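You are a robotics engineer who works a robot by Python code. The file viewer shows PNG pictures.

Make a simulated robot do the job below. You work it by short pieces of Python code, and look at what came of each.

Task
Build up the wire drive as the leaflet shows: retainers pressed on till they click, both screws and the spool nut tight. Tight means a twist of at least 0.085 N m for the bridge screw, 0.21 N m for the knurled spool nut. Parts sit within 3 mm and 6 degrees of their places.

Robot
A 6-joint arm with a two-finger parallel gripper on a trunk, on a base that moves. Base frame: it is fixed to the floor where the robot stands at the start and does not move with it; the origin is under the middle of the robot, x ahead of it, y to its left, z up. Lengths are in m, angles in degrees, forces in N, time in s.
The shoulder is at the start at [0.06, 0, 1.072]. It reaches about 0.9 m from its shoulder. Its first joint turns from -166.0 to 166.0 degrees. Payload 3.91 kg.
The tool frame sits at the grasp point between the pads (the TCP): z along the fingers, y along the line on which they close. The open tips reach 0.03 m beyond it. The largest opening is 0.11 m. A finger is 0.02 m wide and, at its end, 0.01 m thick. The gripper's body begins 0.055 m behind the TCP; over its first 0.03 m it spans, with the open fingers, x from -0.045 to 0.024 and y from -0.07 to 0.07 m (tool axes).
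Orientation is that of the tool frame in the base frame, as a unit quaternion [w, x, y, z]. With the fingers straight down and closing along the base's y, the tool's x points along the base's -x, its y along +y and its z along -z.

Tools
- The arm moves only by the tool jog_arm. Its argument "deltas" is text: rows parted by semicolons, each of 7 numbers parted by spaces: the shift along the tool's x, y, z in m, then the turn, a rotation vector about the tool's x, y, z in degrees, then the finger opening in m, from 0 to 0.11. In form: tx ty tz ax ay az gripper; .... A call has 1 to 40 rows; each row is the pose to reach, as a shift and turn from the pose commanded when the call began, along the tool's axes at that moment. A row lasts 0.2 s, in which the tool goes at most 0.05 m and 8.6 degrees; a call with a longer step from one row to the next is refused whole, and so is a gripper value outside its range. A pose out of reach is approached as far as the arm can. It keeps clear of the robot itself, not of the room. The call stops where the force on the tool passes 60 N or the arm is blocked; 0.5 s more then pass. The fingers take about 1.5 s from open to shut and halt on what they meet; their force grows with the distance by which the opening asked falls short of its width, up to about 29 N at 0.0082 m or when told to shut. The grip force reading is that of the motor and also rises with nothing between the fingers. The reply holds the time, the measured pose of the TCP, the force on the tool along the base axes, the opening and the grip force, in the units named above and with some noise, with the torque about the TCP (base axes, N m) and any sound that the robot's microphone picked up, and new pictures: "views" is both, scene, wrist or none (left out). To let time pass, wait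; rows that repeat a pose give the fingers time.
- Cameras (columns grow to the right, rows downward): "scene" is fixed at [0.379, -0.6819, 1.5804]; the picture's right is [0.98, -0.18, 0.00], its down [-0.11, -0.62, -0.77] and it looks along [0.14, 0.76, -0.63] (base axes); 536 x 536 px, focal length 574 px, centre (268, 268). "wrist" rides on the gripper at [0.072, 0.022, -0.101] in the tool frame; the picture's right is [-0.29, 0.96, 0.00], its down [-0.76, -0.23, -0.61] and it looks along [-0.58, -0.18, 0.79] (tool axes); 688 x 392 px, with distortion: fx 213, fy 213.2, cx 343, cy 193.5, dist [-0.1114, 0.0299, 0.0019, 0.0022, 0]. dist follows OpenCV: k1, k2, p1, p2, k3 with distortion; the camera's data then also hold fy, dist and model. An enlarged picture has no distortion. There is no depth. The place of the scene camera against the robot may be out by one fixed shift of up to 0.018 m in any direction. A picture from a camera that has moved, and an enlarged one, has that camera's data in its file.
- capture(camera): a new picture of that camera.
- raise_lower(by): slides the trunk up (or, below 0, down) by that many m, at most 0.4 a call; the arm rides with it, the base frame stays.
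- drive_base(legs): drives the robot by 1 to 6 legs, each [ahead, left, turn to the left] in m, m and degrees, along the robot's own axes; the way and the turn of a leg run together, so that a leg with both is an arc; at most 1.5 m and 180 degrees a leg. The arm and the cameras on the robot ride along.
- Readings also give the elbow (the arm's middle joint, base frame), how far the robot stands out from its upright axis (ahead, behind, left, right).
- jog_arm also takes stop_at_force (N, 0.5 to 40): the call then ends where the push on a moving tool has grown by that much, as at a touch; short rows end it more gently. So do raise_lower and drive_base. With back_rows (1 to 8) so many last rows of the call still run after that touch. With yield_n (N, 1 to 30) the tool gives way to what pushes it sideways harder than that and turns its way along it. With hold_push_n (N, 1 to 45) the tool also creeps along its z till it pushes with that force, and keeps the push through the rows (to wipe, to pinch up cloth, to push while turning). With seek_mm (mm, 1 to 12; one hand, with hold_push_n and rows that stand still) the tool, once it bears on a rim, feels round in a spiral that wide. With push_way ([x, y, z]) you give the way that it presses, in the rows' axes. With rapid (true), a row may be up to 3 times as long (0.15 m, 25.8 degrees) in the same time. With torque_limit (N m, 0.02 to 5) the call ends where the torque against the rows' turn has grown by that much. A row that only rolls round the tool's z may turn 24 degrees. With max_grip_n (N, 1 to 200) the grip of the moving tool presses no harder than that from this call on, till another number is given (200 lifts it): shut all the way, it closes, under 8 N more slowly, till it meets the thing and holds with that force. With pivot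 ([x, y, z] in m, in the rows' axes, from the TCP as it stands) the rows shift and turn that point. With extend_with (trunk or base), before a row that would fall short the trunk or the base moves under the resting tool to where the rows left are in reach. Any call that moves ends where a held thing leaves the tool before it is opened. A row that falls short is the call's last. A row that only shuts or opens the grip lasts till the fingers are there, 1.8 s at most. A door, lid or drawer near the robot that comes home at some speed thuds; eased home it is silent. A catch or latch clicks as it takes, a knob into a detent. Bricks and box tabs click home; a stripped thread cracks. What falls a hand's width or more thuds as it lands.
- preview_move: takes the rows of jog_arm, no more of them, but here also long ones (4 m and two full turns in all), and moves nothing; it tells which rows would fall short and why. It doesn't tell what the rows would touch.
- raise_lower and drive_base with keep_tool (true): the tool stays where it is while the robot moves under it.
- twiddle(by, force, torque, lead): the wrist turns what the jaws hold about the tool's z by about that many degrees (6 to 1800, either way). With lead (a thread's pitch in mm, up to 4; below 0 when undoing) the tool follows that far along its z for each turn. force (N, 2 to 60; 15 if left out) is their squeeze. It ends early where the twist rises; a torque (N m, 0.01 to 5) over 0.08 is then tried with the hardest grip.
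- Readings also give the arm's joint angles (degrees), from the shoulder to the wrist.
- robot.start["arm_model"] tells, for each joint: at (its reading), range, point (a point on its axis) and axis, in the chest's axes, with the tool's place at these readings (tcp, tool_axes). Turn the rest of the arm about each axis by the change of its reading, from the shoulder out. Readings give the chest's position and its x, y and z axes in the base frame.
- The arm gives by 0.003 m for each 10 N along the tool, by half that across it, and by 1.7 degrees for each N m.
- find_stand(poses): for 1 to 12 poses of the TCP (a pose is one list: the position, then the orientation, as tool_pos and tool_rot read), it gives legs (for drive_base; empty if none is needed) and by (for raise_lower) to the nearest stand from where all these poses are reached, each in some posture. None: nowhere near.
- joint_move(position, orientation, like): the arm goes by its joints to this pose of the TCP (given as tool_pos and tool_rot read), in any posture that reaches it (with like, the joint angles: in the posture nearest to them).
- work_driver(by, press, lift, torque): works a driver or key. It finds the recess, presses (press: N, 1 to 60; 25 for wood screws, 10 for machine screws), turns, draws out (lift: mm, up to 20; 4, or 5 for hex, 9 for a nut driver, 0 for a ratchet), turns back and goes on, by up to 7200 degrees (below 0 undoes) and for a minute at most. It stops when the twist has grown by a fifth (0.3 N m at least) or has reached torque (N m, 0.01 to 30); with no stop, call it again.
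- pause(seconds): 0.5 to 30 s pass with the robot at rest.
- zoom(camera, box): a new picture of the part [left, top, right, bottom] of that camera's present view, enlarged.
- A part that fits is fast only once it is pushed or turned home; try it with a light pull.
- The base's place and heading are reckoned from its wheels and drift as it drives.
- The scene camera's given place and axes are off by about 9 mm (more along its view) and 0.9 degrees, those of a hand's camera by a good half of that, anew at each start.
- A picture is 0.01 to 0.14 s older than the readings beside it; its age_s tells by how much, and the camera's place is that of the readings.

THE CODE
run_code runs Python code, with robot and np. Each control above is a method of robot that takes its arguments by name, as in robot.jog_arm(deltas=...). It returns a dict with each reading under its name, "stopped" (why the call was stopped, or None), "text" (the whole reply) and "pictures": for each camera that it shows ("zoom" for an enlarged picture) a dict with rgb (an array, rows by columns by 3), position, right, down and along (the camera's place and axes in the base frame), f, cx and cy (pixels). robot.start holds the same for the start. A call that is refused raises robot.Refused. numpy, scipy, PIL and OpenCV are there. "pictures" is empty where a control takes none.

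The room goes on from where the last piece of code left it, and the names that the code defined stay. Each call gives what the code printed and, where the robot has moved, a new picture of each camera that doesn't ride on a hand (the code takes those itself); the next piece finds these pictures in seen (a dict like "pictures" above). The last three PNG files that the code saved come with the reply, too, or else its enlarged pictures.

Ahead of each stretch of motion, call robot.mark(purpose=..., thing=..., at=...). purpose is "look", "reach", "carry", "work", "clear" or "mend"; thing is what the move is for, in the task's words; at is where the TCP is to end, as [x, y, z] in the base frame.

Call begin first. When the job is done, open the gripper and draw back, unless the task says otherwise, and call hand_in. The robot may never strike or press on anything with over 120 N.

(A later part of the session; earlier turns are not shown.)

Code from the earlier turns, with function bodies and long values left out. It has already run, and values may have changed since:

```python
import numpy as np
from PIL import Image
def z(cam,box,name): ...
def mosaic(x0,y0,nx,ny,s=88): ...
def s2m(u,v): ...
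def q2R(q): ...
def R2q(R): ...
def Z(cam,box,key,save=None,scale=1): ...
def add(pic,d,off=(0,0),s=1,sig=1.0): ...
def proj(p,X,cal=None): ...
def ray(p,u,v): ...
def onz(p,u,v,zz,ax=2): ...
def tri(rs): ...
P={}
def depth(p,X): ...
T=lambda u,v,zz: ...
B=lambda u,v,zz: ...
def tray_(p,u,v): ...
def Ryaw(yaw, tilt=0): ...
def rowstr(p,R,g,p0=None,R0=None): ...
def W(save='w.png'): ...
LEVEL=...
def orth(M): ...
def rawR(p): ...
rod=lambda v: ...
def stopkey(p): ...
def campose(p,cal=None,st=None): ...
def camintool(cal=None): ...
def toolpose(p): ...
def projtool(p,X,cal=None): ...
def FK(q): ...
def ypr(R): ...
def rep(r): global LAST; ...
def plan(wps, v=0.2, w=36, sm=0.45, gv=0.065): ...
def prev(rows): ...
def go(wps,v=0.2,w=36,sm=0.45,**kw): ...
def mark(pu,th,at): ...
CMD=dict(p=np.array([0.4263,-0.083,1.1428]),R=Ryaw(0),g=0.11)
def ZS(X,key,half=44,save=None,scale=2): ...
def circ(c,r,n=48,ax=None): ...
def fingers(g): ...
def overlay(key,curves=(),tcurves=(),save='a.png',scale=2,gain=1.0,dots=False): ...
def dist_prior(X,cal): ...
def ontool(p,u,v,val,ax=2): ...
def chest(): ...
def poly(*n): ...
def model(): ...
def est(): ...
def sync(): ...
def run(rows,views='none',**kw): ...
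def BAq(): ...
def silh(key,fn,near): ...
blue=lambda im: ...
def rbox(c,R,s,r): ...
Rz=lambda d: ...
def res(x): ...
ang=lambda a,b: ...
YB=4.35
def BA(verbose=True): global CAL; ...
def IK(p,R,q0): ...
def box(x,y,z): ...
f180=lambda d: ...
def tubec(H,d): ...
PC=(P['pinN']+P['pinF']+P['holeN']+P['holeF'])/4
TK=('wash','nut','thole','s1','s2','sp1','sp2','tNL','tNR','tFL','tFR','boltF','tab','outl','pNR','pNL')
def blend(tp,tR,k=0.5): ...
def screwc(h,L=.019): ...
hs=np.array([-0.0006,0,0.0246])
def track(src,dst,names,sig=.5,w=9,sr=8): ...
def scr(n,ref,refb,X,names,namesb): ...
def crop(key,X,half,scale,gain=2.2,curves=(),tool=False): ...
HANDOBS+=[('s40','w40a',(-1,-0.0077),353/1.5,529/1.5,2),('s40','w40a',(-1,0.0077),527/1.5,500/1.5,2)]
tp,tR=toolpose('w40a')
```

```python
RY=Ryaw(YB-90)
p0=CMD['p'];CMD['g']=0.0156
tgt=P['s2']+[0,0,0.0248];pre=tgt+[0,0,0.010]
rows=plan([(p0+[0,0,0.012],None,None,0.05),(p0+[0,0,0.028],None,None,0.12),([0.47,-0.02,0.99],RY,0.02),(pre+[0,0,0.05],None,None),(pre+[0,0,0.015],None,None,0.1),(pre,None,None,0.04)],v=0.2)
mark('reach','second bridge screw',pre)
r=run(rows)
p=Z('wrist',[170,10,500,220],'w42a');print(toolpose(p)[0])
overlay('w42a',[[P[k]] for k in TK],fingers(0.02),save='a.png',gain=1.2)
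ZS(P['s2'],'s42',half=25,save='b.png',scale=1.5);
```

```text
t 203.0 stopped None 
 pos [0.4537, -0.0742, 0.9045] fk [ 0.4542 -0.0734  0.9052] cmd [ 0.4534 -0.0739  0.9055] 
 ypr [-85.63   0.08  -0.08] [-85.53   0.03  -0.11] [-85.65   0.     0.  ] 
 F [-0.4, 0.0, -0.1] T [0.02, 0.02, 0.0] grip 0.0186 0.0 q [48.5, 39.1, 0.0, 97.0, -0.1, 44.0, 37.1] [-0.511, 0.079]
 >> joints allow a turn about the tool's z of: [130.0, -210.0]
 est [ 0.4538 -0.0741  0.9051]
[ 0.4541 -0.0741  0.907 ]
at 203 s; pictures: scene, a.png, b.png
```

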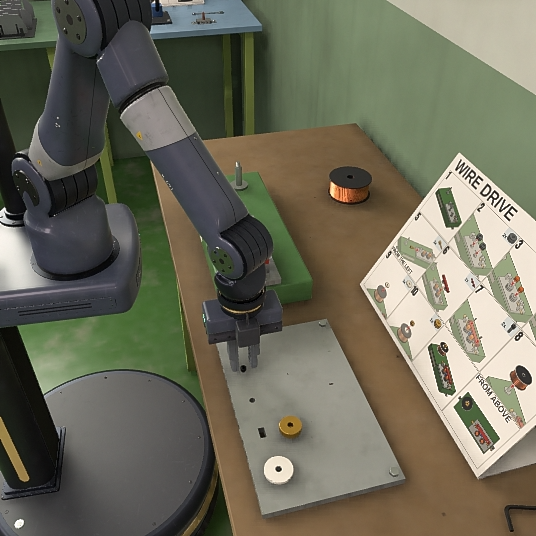

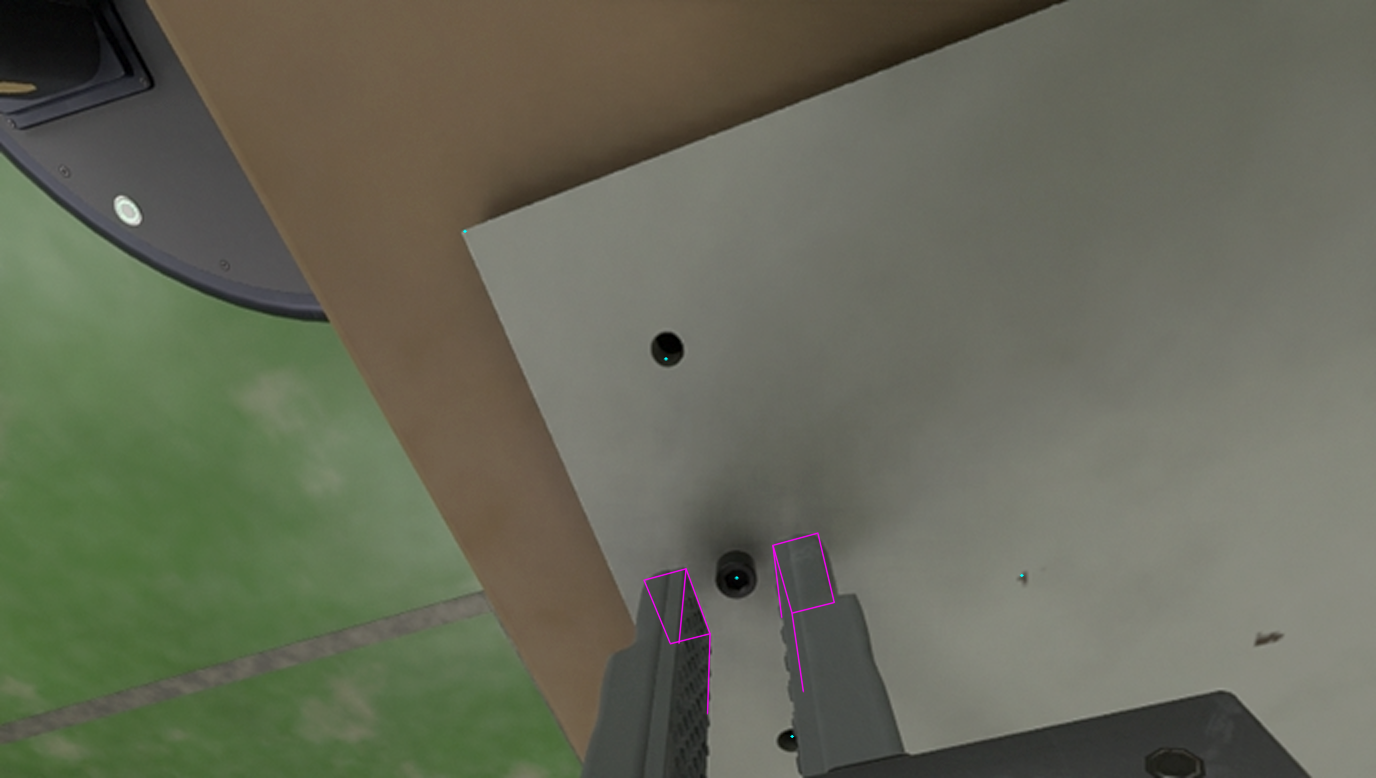

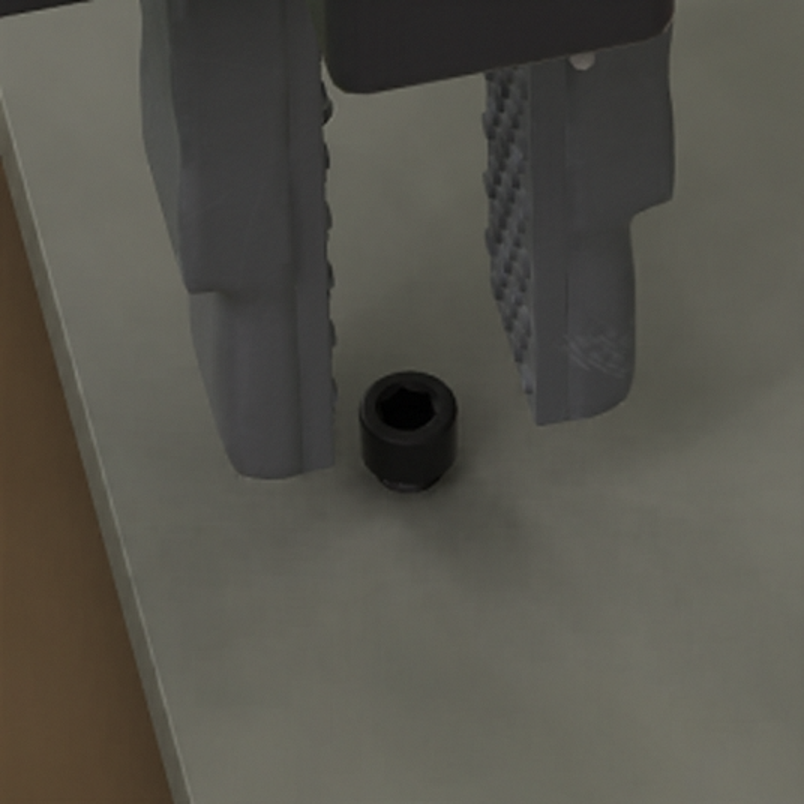

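```python
add('w42a',dict(s2=(736,579),sp1=(1023,577),tFL=(461,230),thole=(789,740)),s=2,sig=.5)
add('s42',dict(s2=(408,403)),s=1.5,sig=1.2)
HANDOBS+=[('s42','w42a',(-1,-0.0093),335/1.5,468/1.5,1.5),('s42','w42a',(-1,0.0093),537/1.5,426/1.5,1.5)]
BAq();tp,tR=toolpose('w42a');print(tp,ypr(tR),CMD['p'],P['s2'],onz('w42a',667.5/2,349/2,P['tFL'][2]),P['s1'])
CMD['p']=CMD['p']+0.6*(tp-CMD['p'])
tgt=P['s2']+[0,0,0.0248]
mark('reach','second bridge screw',tgt)
r=run(plan([(tgt,RY,0.017)],v=0.025,sm=0.3)+[(tgt,RY,0.0)])
p=Z('wrist',[170,10,500,220],'w43a');track('w42a','w43a',['sp1','tFL'])
Z('wrist',[300,110,400,180],'w43b');overlay('w43b',[],[circ([0,0,.0248],.005),circ([0,0,.0308],.005)],save='b.png',gain=1.8,scale=1.5)
ZS(P['s2'],'s43',half=25);overlay('s43',save='c.png',scale=1.5,gain=1.6);
```

```text
cal [ -2.42   4.82   2.49   1.59   7.98   0.53  -4.17   2.02 -10.28   5.75   0.84  -3.47   0.43   0.13   0.86]   232.5546405589887 1394
[ 0.4541 -0.0742  0.9058] [-85.54  -0.02   0.02] [ 0.4534 -0.0739  0.9055] [ 0.4534 -0.0738  0.8708] [ 0.4495 -0.024   0.8618] [ 0.4496 -0.024   0.8708]
t 204.5 stopped None 
 pos [0.4522, -0.0734, 0.8944] fk [ 0.4531 -0.0729  0.895 ] cmd [ 0.4534 -0.0738  0.8956] 
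 ypr [-85.54   0.07   0.25] [-85.62  -0.05   0.29] [-85.65   0.     0.  ] 
 F [1.1, 0.3, 1.0] T [0.01, 0.0, -0.02] grip 0.0086 28.5 q [48.7, 40.2, 0.0, 97.6, 0.3, 42.0, 36.7] [-0.511, 0.079]
 >> joints allow a turn about the tool's z of: [130.0, -210.0]
 est [ 0.4526 -0.0736  0.895 ]
{'sp1': ([-1.25, 0.75], 0.99), 'tFL': ([-1.25, 1.25], 0.99)}
at 205 s; pictures: scene, b.png, c.png
```

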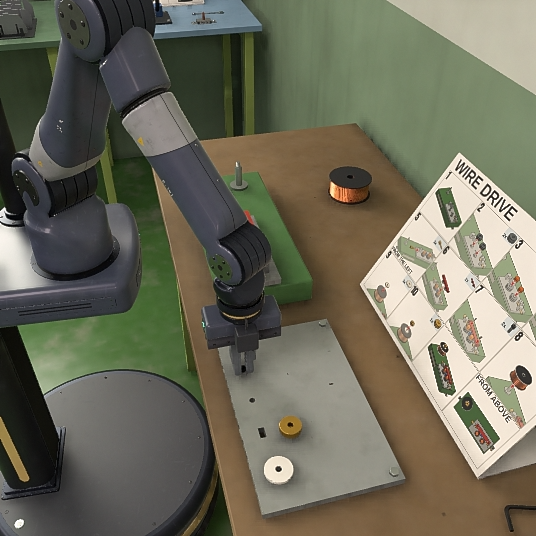

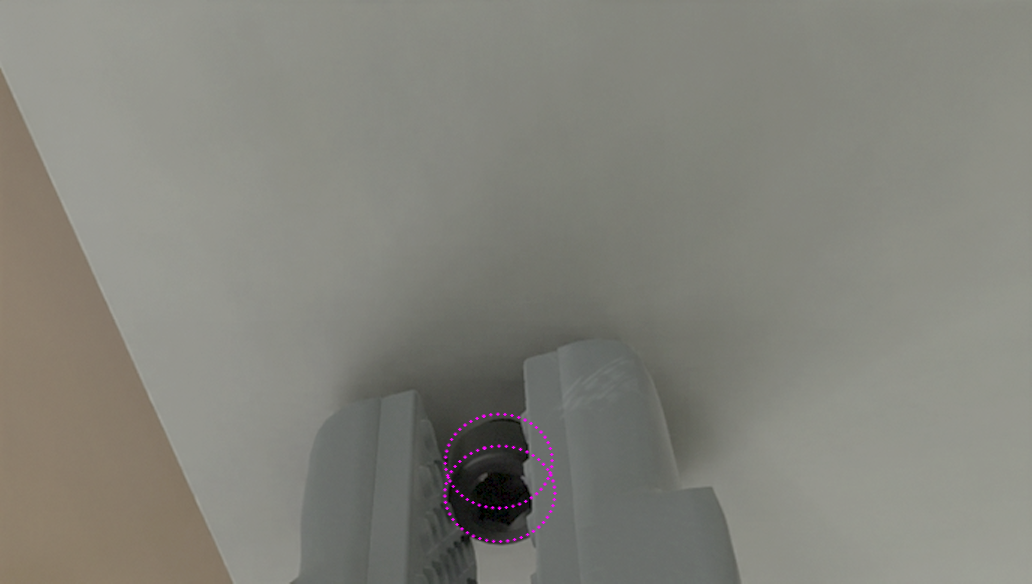

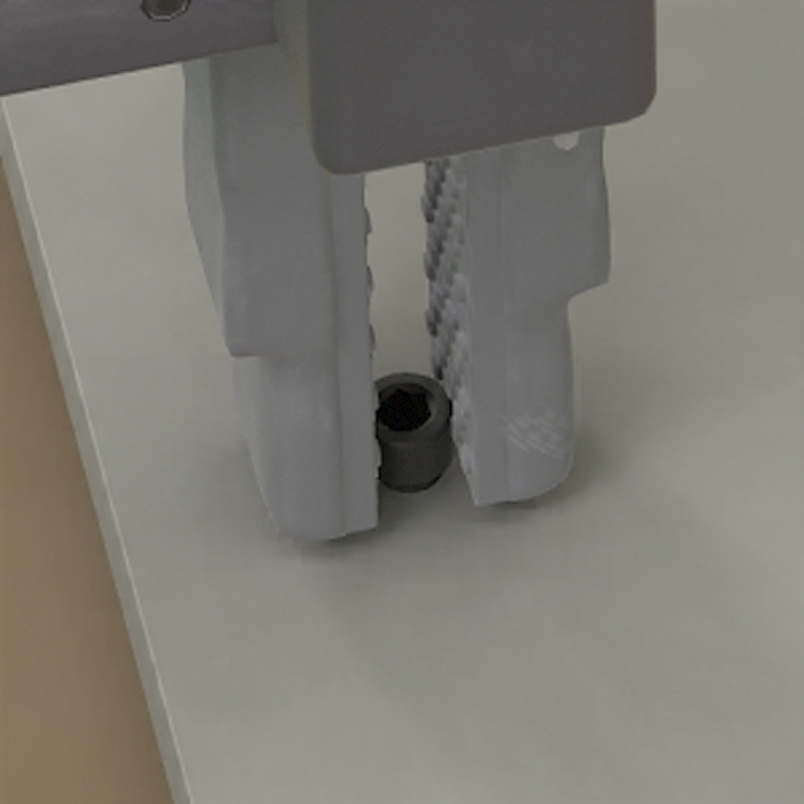

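```python
add('w43b',dict(sx43=(502,498)),s=1.5,sig=.8);add('s43',dict(sx43=(405,405)),s=1.5,sig=1.2)
HANDOBS+=[('s43','w43a',(-1,-0.0043),378/1.5,528/1.5,1.5),('s43','w43a',(-1,0.0043),476/1.5,507/1.5,1.5)]
BAq();tp,tR=toolpose('w43a');hs=tR.T@(P['sx43']-tp);print(tp,ypr(tR),hs,P['sx43'])
CMD['p']=CMD['p']+0.4*(tp-CMD['p'])
hs[1]=0
ZBT=P['Bh3'][2]
tgt=np.r_[P['holeF'][:2],ZBT]-RY@(hs+[0,0,0.021]);pre=tgt+[0,0,0.004]
p0=CMD['p']
mark('carry','second bridge screw',pre)
r=go([(p0+[0,0,0.016],None,None,0.035),(p0+[0,0,0.05],RY,None,0.12),([0.48,0.04,1.012],None,None),(np.r_[pre[:2],1.012],None,None,0.15),(pre,None,None,0.03)],v=0.16)
p=Z('wrist',[170,10,500,220],'w44a');tp,tR=toolpose(p);print(tp)
overlay('w44a',[[P[k]] for k in('pNL','pNR','pFL','pFR','iFL','iFR','iNL','iNR','pinF','pinN')],[],save='a.png',gain=1.2)
Z('wrist',[300,110,400,180],'w44b');overlay('w44b',[],screwc(hs,.02),save='b.png',gain=1.4,scale=1.5)
ZS(P['holeF']+[0,0,.02],'s44',half=22,save='c.png',scale=1.5);
```

```text
cal [ -2.45   4.84   2.48   1.6    7.98   0.61  -4.17   2.   -10.32   5.76   0.81  -3.43   0.46   0.14   0.83]   233.72633502507364 1415
[ 0.4528 -0.0738  0.8951] [-85.6   -0.07   0.2 ] [-0.      0.0002  0.0241] [ 0.4531 -0.0738  0.871 ]
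t 208.7 stopped None 
 pos [0.5059, 0.2409, 0.9936] fk [0.5044 0.2411 0.9941] cmd [0.5054 0.2391 0.9931] 
 ypr [-85.54  -0.09   0.24] [-85.6   -0.03   0.2 ] [-85.65   0.     0.  ] 
 F [0.0, 0.1, 0.2] T [0.02, 0.0, -0.01] grip 0.0086 29.0 q [-0.3, 17.1, 0.0, 110.6, 0.0, 52.1, 85.9] [-0.511, 0.079]
 >> joints allow a turn about the tool's z of: [80.0, -250.0]
 est [0.5047 0.2405 0.9941]
[0.5036 0.2416 0.9955]
at 209 s; pictures: scene, a.png, b.png, c.png
```

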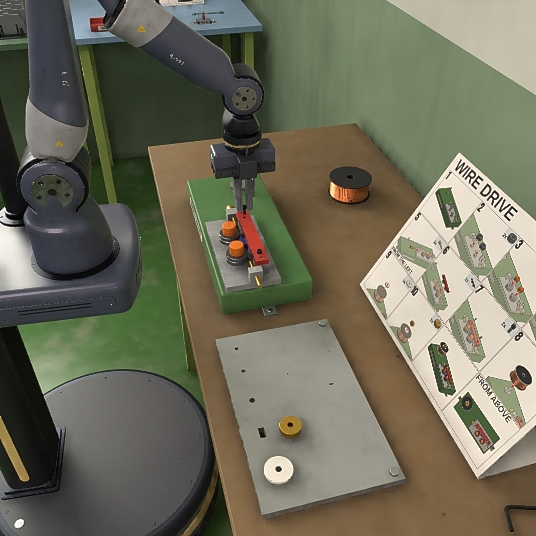

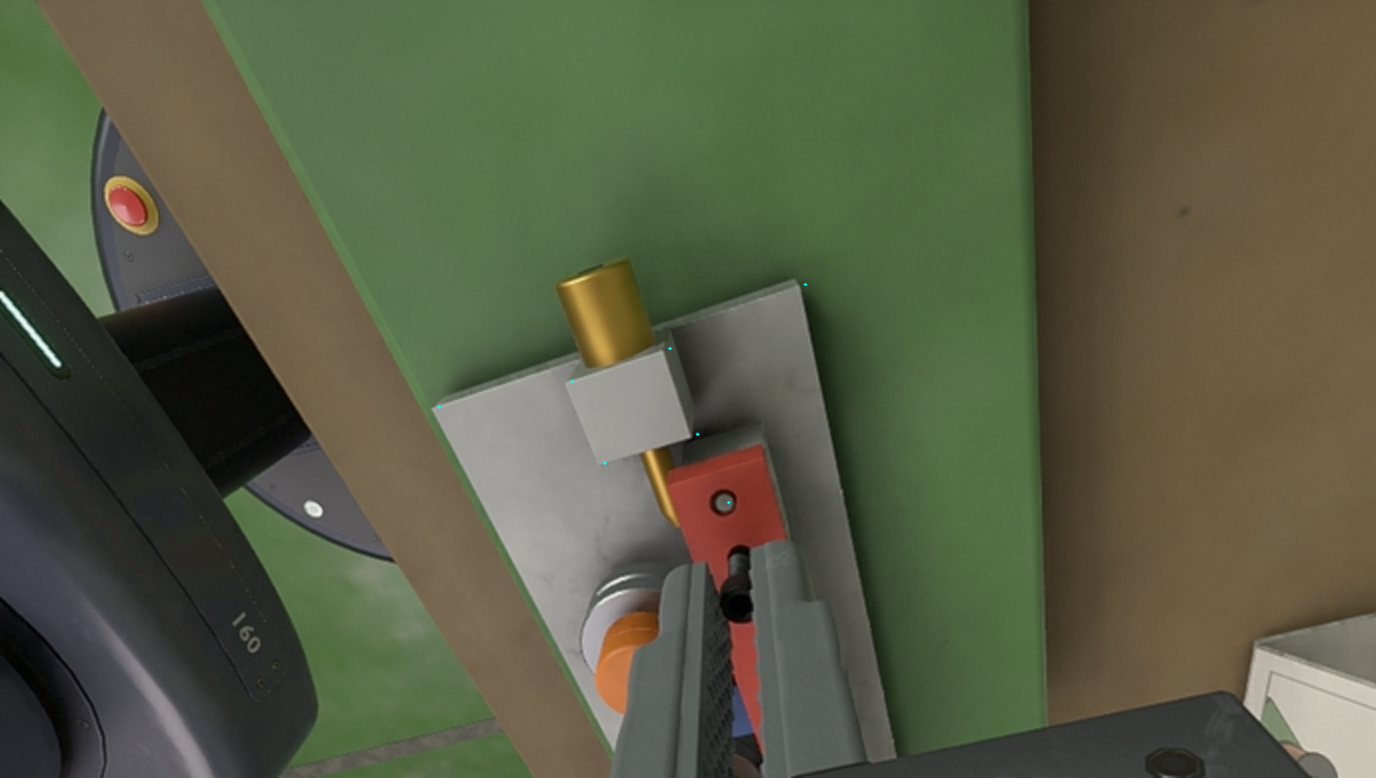

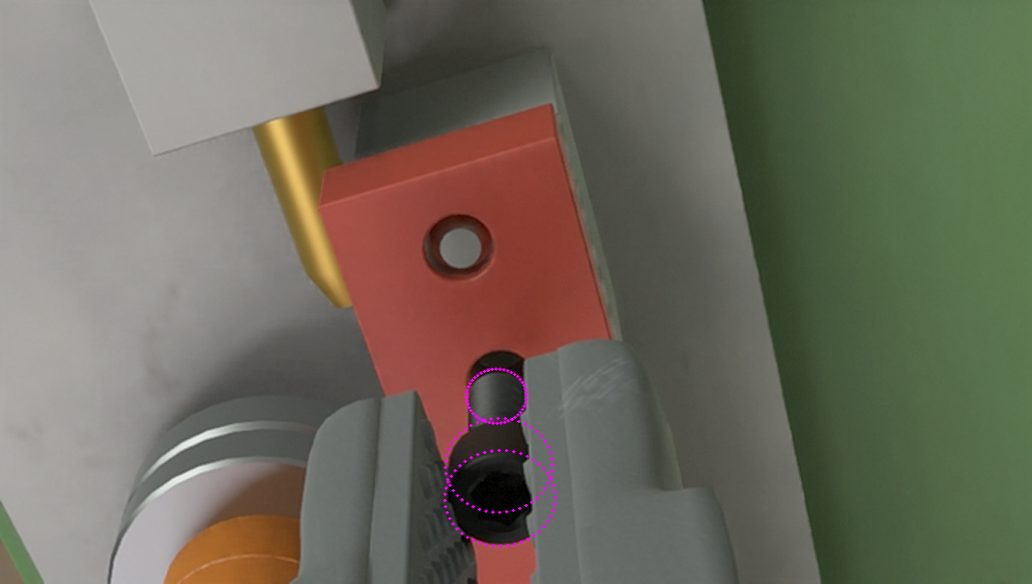

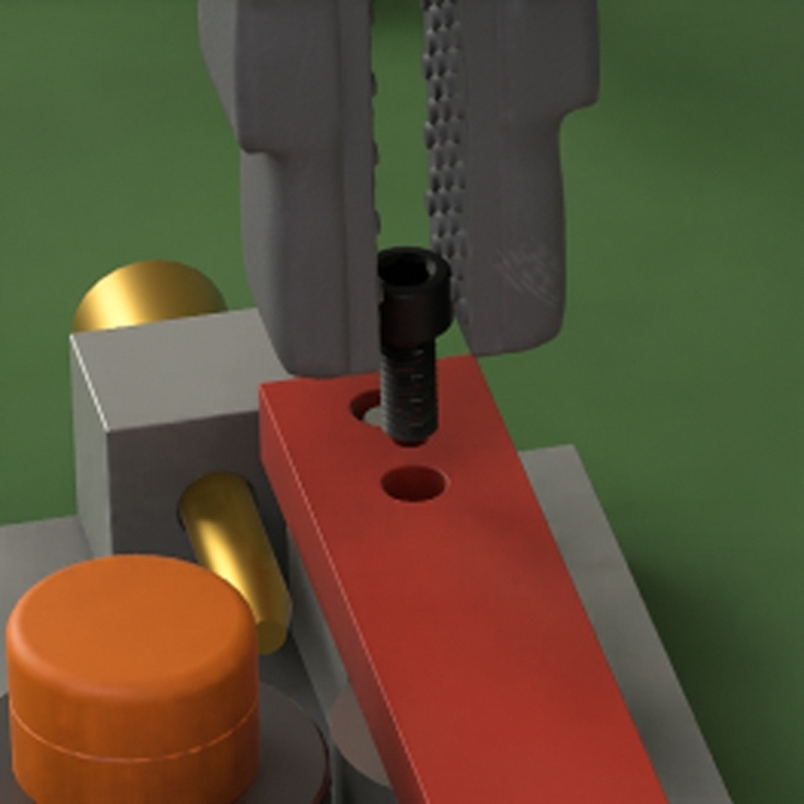

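```python
add('w44a',dict(pFL=(433,408),pFR=(799,287),iFL=(567,382),iFR=(665,349),iNL=(599,463),iNR=(692,435)),s=2,sig=.6)
add('w44b',dict(pinF=(460,247),Bh1=(459,247),Bh2=(502,382),sx44=(502,498)),s=1.5,sig=.8)
add('s44',dict(Bh2=(414,483),sx44=(405,271),iFL=(70,334),iNL=(107,432)),s=1.5,sig=1.2)
LEVEL.append(['Bh1','Bh2','Bh3','Bh4'])
HANDOBS+=[('s44','w44a',(-1,-0.0043),379/1.5,373/1.5,2),('s44','w44a',(-1,0.0043),471/1.5,358/1.5,2.5)]
BAq();tp,tR=toolpose('w44a');print(tp,ypr(tR),CMD['p'])
print(tR.T@(P['sx44']-tp),P['sx44'],P['Bh2'],P['holeF'])
e=P['sx44']-(P['Bh2']+P['holeF'])/2+[0,-0.0003,0];corr=-0.7*e*[1,1,0];print(corr)
a=CMD['p']+corr-[0,0,0.002]
mark('carry','second bridge screw',np.r_[a[:2],0.979])
r=go([(a,None,None,0.006),(np.r_[a[:2],0.9745],None,None,0.01)],sm=0.2,stop_at_force=3)
def scr(n,ref,refb,X,names,namesb,h=0.0242):
    Z('wrist',[170,10,500,220],f'w{n}a');Z('wrist',[300,110,400,180],f'w{n}b')
    track(ref,f'w{n}a',names)
    if namesb: track(refb,f'w{n}b',namesb,w=25,sr=14)
    BAq();tp,tR=toolpose(f'w{n}a');print(tp,ypr(tR))
    cs=[circ(np.r_[X[:2],tp[2]-h],.005)]
    overlay(f'w{n}b',cs,[],save='b.png',gain=1.5,scale=1.5)
    ZS(X+[0,0,.02],f's{n}',half=22);overlay(f's{n}',cs,save='c.png',scale=1.5,gain=1.4)
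    return tp,tR
tp,tR=scr(45,'w44a','w44b',P['holeF'],['pFL','pFR','iFL','iFR','iNL','iNR'],['pinF'])
```

```text
cal [ -2.59   4.61   2.19   1.42   8.03   0.22  -4.18   1.98 -10.4    5.83   0.88  -3.62   0.48   0.21   0.83]   244.14037541623216 1466
[0.5046 0.2412 0.9948] [-85.55  -0.19   0.18] [0.5054 0.2391 0.9931]
[-0.0003  0.0002  0.0247] [0.5049 0.2408 0.9701] [0.5052 0.2393 0.9443] [0.5053 0.2391 0.9339]
[ 0.0002 -0.001  -0.    ]
t 211.3 stopped stopped in row 11: the force on the tool changed by as much as was asked; the commanded pose now lies on the row's line, as far along as the tool got 
 pos [0.5055, 0.2385, 0.9789] fk [0.5045 0.2391 0.9789] cmd [0.5056 0.2382 0.9745] 
 ypr [-85.54   0.07   0.25] [-85.47   0.05   0.11] [-85.65   0.     0.  ] 
 F [-0.6, 1.4, 1.1] T [0.03, 0.02, -0.01] grip 0.0086 29.5 q [0.1, 19.1, 0.0, 111.5, 0.1, 49.3, 85.3] [-0.512, 0.078]
 >> joints allow a turn about the tool's z of: [80.0, -250.0] | stopped in row 11: the force on the tool changed by as much as was asked; the commanded pose now lies on the row's line, as far along as the tool got
 est [0.5047 0.2384 0.9791]
sync [0.5047 0.2384 0.9791] [-85.5    0.06   0.16]
{'pFL': ([0.25, 1.0], 0.99), 'pFR': ([-0.25, 2.0], 1.0), 'iFL': ([1.0, 1.0], 0.98), 'iFR': ([0.75, 0.75], 0.99), 'iNL': ([0.0, 0.5], 0.96), 'iNR': ([0.0, 0.75], 1.0)}
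{'pinF': ([0.5, 1.0], 0.96)}
cal [ -2.56   4.58   2.29   1.35   7.99   0.27  -4.19   1.98 -10.38   5.94   0.9   -3.64   0.48   0.22   0.83]   247.79163214553722 1486
[0.505  0.2393 0.9803] [-85.61   0.02   0.12]
at 211 s; pictures: scene, b.png, c.png
```

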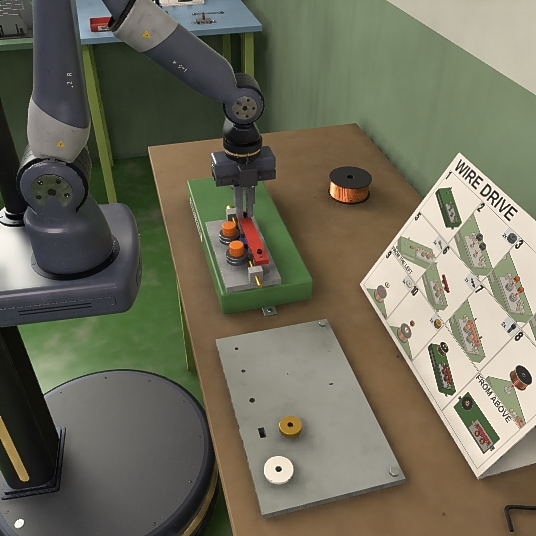

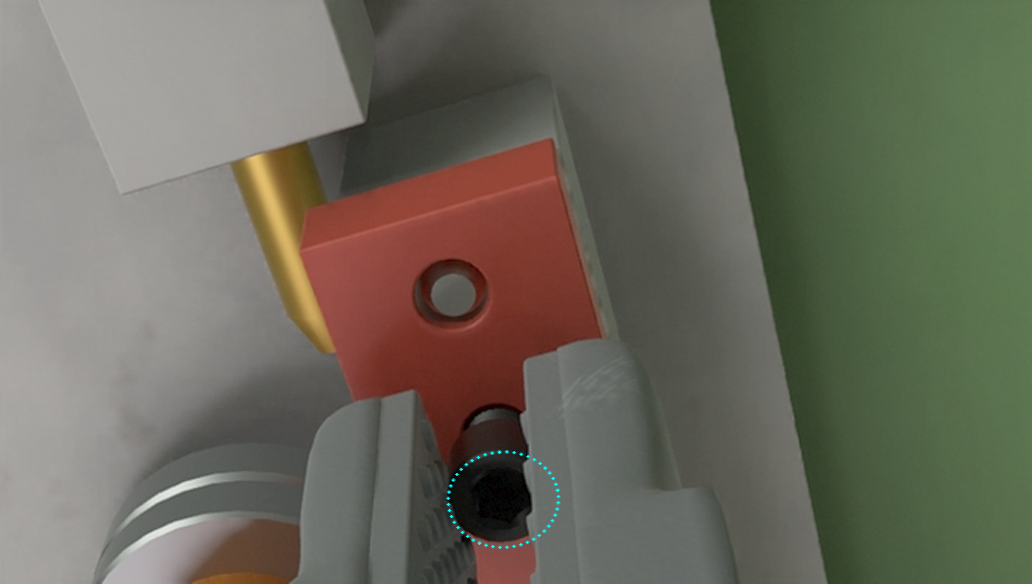

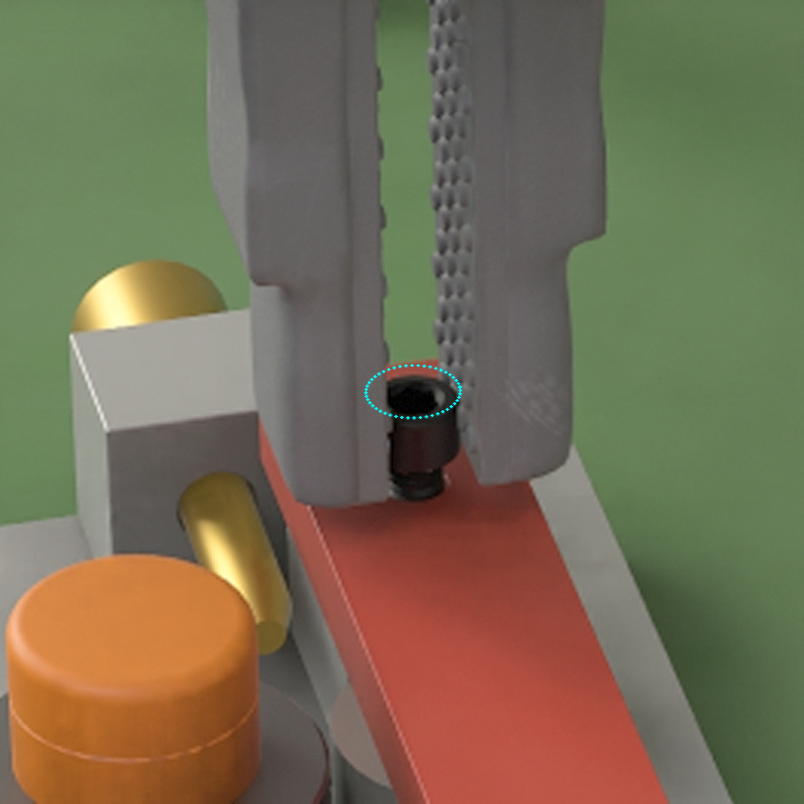

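```python
mark('work','second bridge screw',[0.5052,0.2392,0.975])
r=rep(robot.twiddle(by=360,force=15,torque=0.12,lead=1));sync()
Z('wrist',[300,110,400,180],'w46b');overlay('w46b',[],screwc(np.array([0,0,.0247])),save='b.png',gain=1.6,scale=1.5)
ZS(P['holeF']+[0,0,.02],'s46',half=22);overlay('s46',[circ(np.r_[P['holeF'][:2],0.9543],.005)],save='c.png',scale=1.5,gain=1.4);
```

```text
t 226.4 stopped None 
 pos [0.5053, 0.2384, 0.9784] fk [0.505  0.2392 0.9791] cmd [0.5047 0.2384 0.9791] 
 ypr [-86.03  -0.33   0.15] [-86.    -0.27   0.39] [-85.5    0.06   0.16] 
 F [-0.3, 0.3, -0.9] T [0.01, 0.01, 0.01] grip 0.0157 0.1 q [-0.1, 19.0, 0.0, 111.6, -0.3, 49.0, 86.3] [-0.512, 0.078]
 >> mean force: [0.21, 0.71, -0.6] | fingers rolled: 360.0 | strokes: 3
sync [0.5049 0.2384 0.9791] [-86.01  -0.29   0.29]
at 226 s; pictures: scene, b.png, c.png
```

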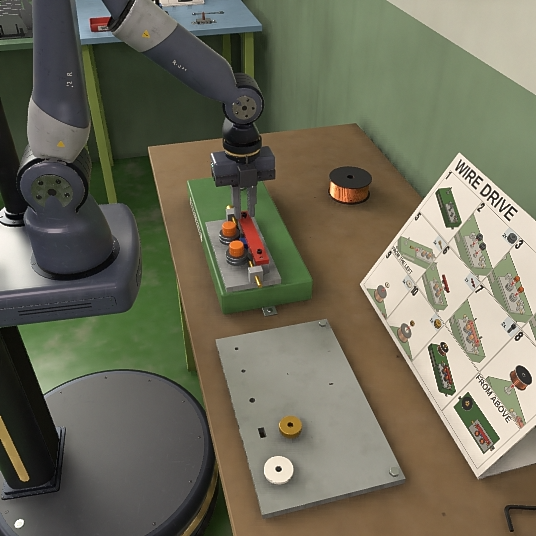

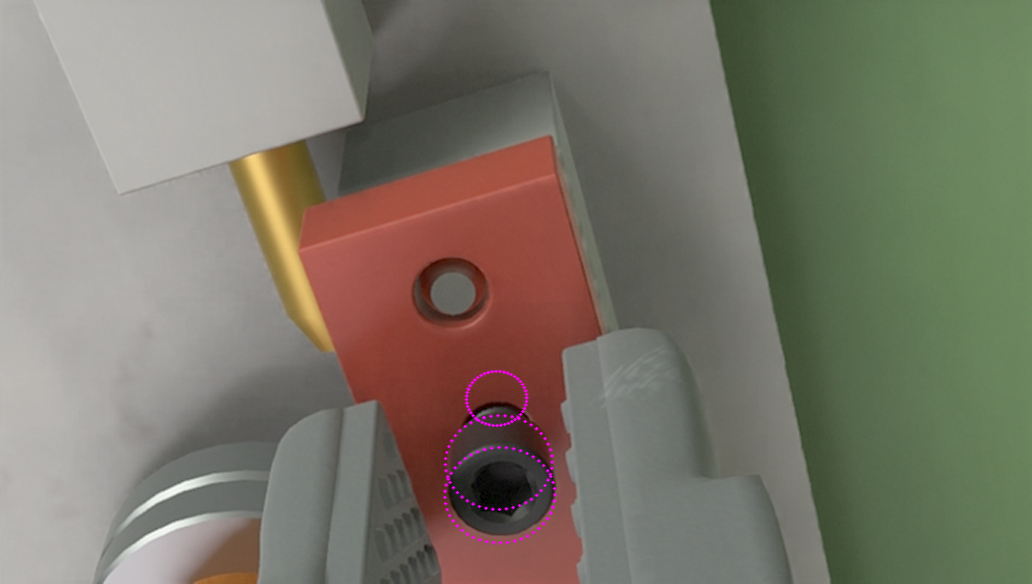

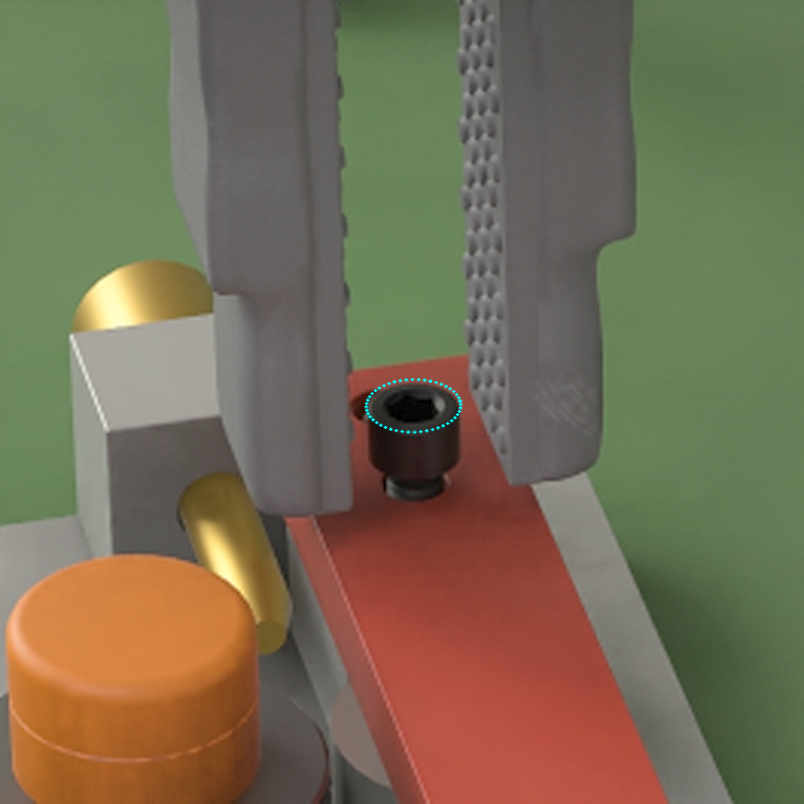

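```python
r=rep(robot.twiddle(by=1800,force=15,torque=0.12,lead=1));sync()
Z('wrist',[300,110,400,180],'w47b');overlay('w47b',[],screwc(np.array([0,0,.0247])),save='b.png',gain=1.6,scale=1.5)
ZS(PC+[0,0,.01],'s47',half=30);overlay('s47',[circ(np.r_[P[k][:2],0.9502],.005) for k in('holeN','holeF')],save='c.png',scale=2,gain=1.4);
```

```text
t 290.5 stopped the twist at the wrist rose to the torque asked for 
 pos [0.5052, 0.2401, 0.9736] fk [0.5055 0.2395 0.9746] cmd [0.5049 0.2384 0.9791] 
 ypr [-46.88  -0.41  -0.07] [-46.9   -0.41  -0.24] [-86.01  -0.29   0.29] 
 F [0.3, -0.7, 1.3] T [0.0, 0.01, 0.05] grip 0.0156 0.0 q [-0.3, 19.8, 0.0, 111.6, -0.6, 48.5, 47.6] [-0.512, 0.078]
 >> mean force: [-0.67, -1.01, 1.07] | fingers rolled: 1459.0 | strokes: 11
sync [0.5052 0.2392 0.9744] [-46.89  -0.41  -0.17]
at 291 s; pictures: scene, b.png, c.png
```

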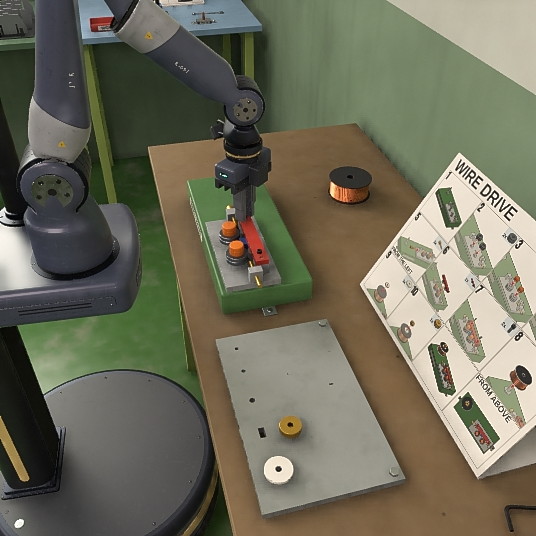

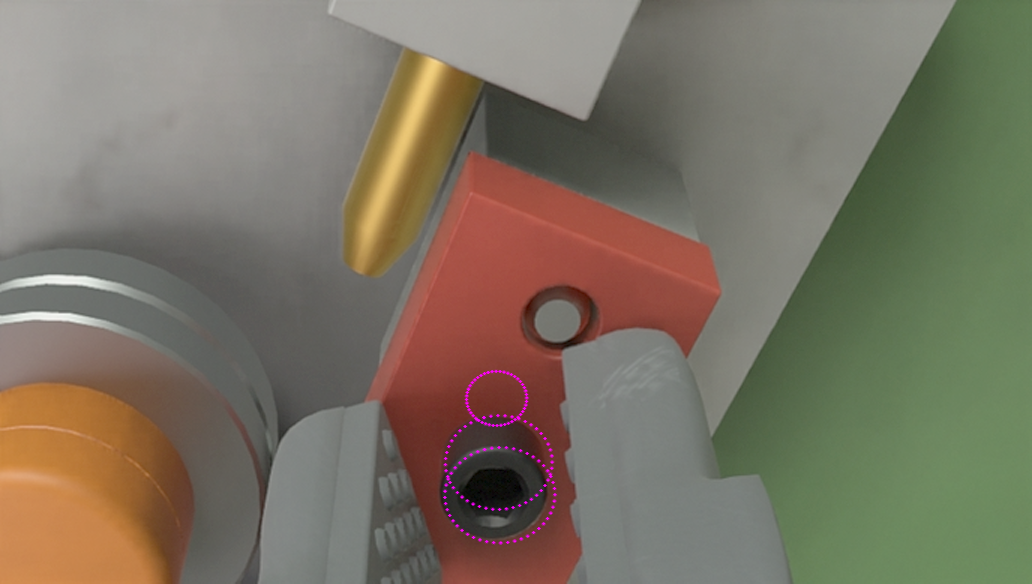

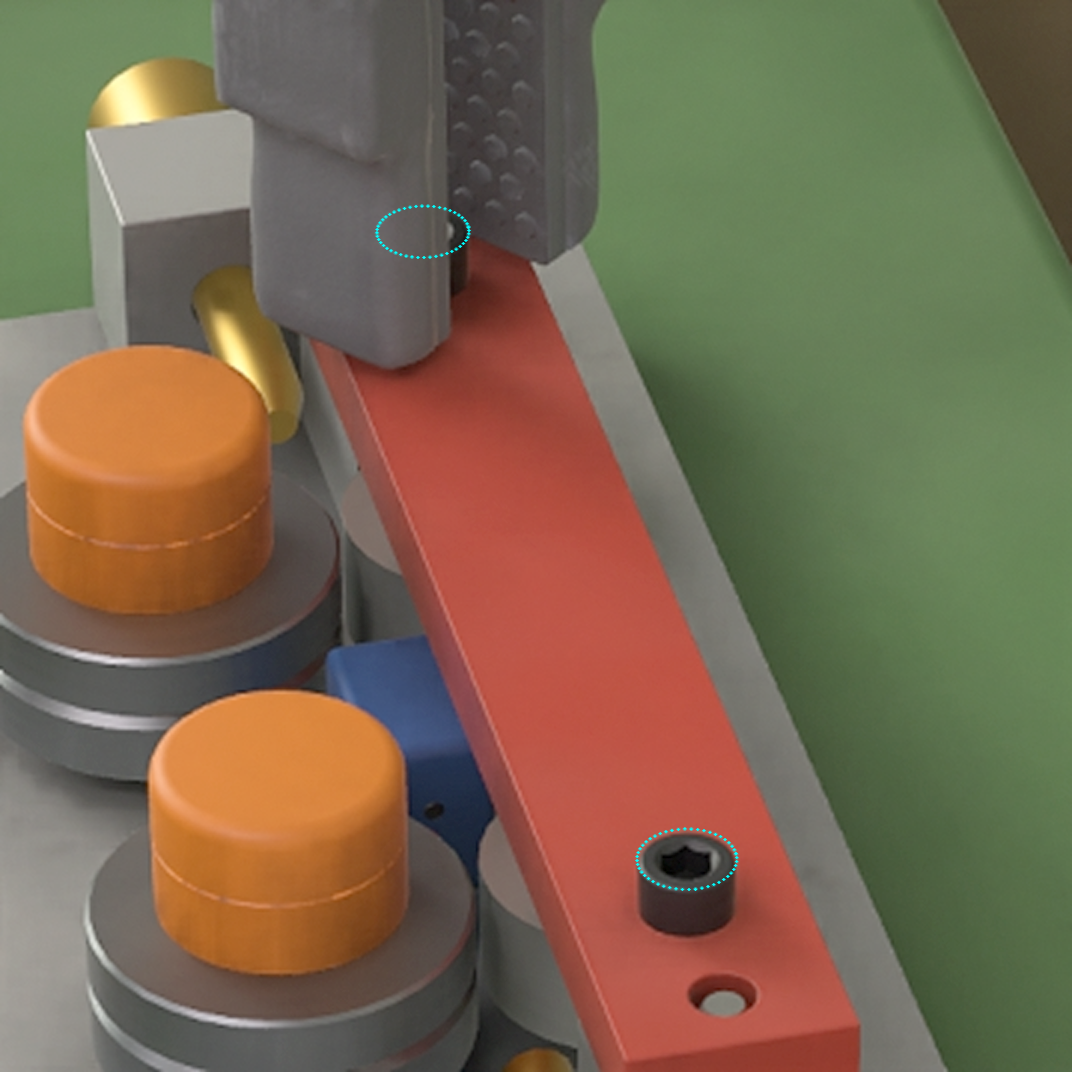

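```python
CMD['g']=0.0156;p0=CMD['p']
RS=Ryaw(-60)
tgt=np.r_[P['sx40'][:2],0.9750];pre=tgt+[0,0,0.008]
mark('reach','bridge screw',pre)
r=go([(p0+[0,0,0.014],None,None,0.05),(p0+[0,-0.005,0.02],None,None,0.1),(tgt+[0,0,0.02],RS,0.02),(pre,None,None,0.04)],v=0.14)
Z('wrist',[170,10,500,220],'w48a');Z('wrist',[300,110,400,180],'w48b')
track('w40a','w48a',['pNL','pNR','tFR','boltF']);track('w40b','w48b',['pinN'],w=18,sr=14)
BAq();tp,tR=toolpose('w48a');print(tp,ypr(tR))
overlay('w48b',[circ(np.r_[P['sx40'][:2],0.9502],.005)],[circ([0,0,tp[2]-0.9502],.005)],save='b.png',gain=1.6,scale=1.5);
```

```text
t 293.1 stopped None 
 pos [0.515, 0.1216, 0.9832] fk [0.5144 0.1221 0.9832] cmd [0.5144 0.1235 0.983 ] 
 ypr [-59.75   0.06   0.1 ] [-59.82   0.09   0.12] [-60.   0.   0.] 
 F [0.8, -0.9, -0.2] T [-0.01, 0.0, -0.01] grip 0.0185 0.0 q [19.3, 22.4, 0.0, 105.8, 0.2, 51.8, 40.4] [-0.512, 0.078]
 >> joints allow a turn about the tool's z of: [130.0, -210.0]
 est [0.5144 0.1214 0.9834]
{'pNL': ([1.5, 0.25], 1.0), 'pNR': ([6.0, 2.75], 0.47), 'tFR': ([2.5, -1.25], 0.61), 'boltF': ([8.0, -8.0], 0.05)}
{'pinN': ([3.5, -4.25], 0.95)}
cal [ -2.59   4.56   2.29   1.32   8.04   0.26  -4.18   2.   -10.38   5.98   0.85  -3.62   0.48   0.23   0.83]   251.15221218059364 1496
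[0.5147 0.1217 0.9831] [-59.92  -0.01   0.15]
at 293 s; pictures: scene, b.png
```

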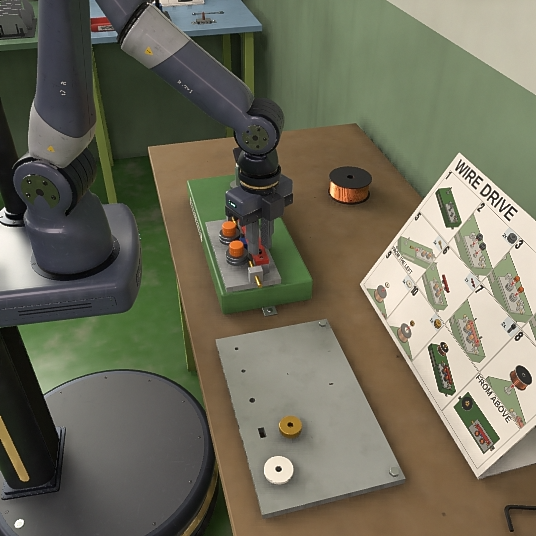

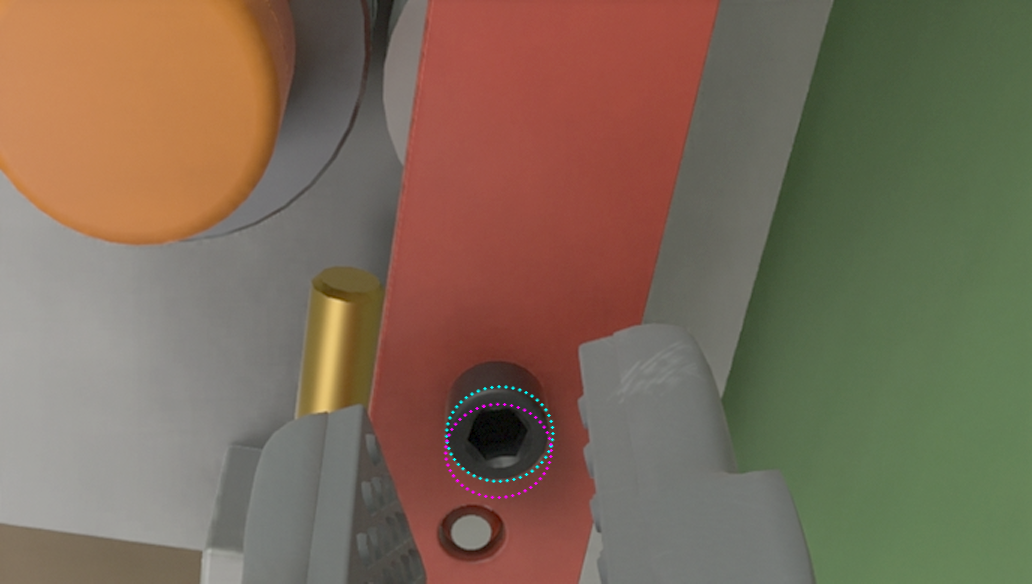

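```python
CMD['p']=CMD['p']+0.7*(tp-CMD['p'])
tgt=np.r_[P['sx40'][:2],0.9752]
mark('reach','bridge screw',tgt)
r=run(plan([(tgt+[0,0,0.006],RS,None,0.01),(tgt,RS,None,0.02)],sm=0.2)+[(tgt,RS,0.0)])
mark('work','bridge screw',tgt)
rows=[(tgt,Ryaw(-60-a),0.0) for a in np.arange(3,37,3)]
r=run(rows,torque_limit=0.12)
Z('wrist',[300,110,400,180],'w49b');overlay('w49b',save='b.png',gain=1.8,scale=1.5);
ZS(PC+[0,0,.01],'s49',half=30)
X=np.r_[P['sx40'][:2],0.948]
Image.fromarray(np.hstack([crop(k,X,45,6,gain=1.8) for k in('s47','s49')])).save('c.png')
```

```text
t 294.6 stopped None 
 pos [0.5128, 0.1246, 0.9748] fk [0.5134 0.1242 0.9753] cmd [0.5144 0.1235 0.9752] 
 ypr [-60.26   0.26  -0.02] [-60.26   0.11  -0.01] [-60.   0.   0.] 
 F [-2.0, -2.1, 0.1] T [-0.05, 0.03, 0.02] grip 0.0089 29.1 q [19.0, 23.2, 0.0, 106.5, 0.1, 50.4, 41.2] [-0.512, 0.078]
 >> joints allow a turn about the tool's z of: [130.0, -210.0]
 est [0.513  0.1238 0.9753]
t 297.8 stopped None 
 pos [0.5139, 0.1245, 0.9743] fk [0.5139 0.1248 0.9753] cmd [0.5144 0.1235 0.9752] 
 ypr [-96.    -0.01  -0.16] [-95.94  -0.09  -0.01] [-96.   0.   0.] 
 F [-1.2, 0.8, 0.5] T [-0.05, 0.06, 0.0] grip 0.0082 28.9 q [18.8, 23.2, 0.0, 106.5, -0.1, 50.3, 77.2] [-0.512, 0.078]
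 >> joints allow a turn about the tool's z of: [90.0, -250.0]
 est [0.5137 0.1242 0.9752]
at 298 s; pictures: scene, b.png, c.png
```

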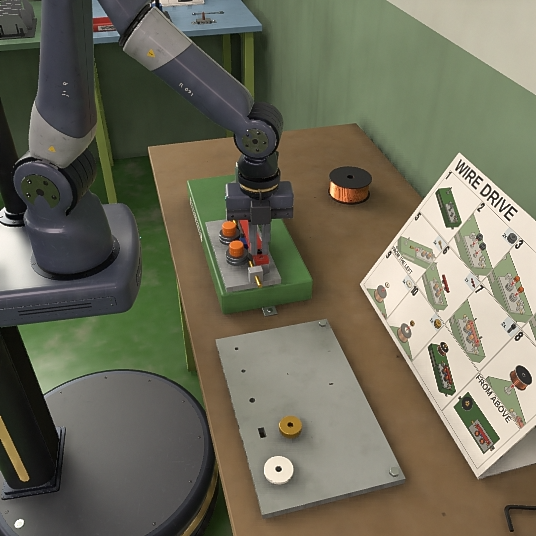

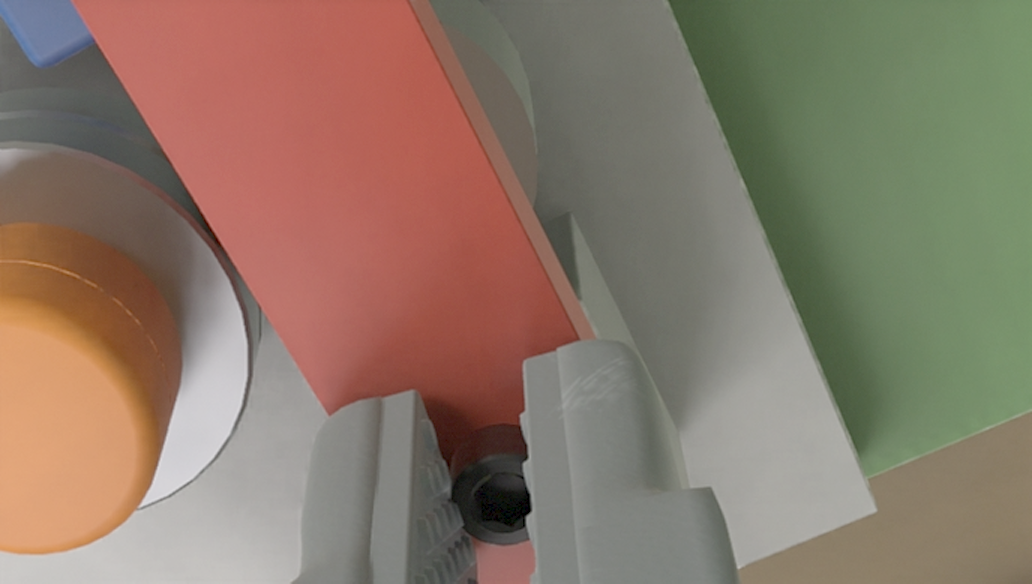

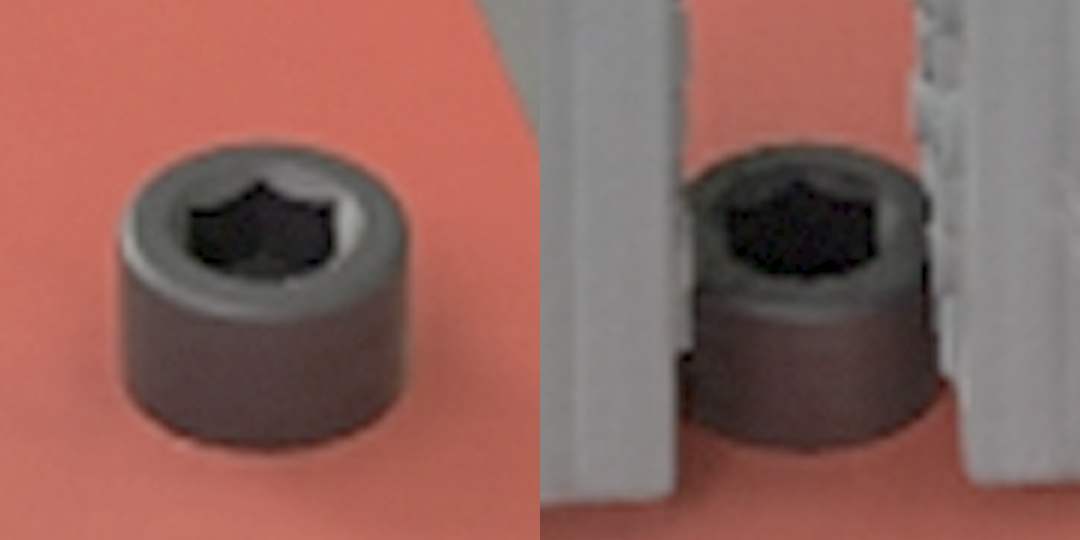

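```python
rows=[(tgt,Ryaw(-96-a),0.0) for a in np.arange(3,31,3)]
r=run(rows,torque_limit=0.12)
ZS(PC+[0,0,.01],'s50',half=30);Z('wrist',[300,110,400,180],'w50b')
Image.fromarray(np.hstack([crop(k,X,45,5,gain=1.8) for k in('s47','s50')]+[crop('w50b',X,45,5,gain=2)])).save('c.png')
```

```text
t 302.2 stopped None 
 pos [0.5148, 0.1246, 0.9749] fk [0.5138 0.1251 0.9749] cmd [0.5144 0.1235 0.9752] 
 ypr [-126.     -0.      0.26] [-126.      0.02    0.11] [-126.    0.    0.] 
 F [1.5, -0.7, 0.3] T [-0.03, -0.05, 0.08] grip 0.0091 28.4 q [18.8, 23.2, 0.0, 106.6, 0.0, 50.1, 107.2] [-0.512, 0.078]
 >> joints allow a turn about the tool's z of: [60.0, -280.0]
 est [0.514  0.1244 0.9751]
at 302 s; pictures: scene, c.png
```

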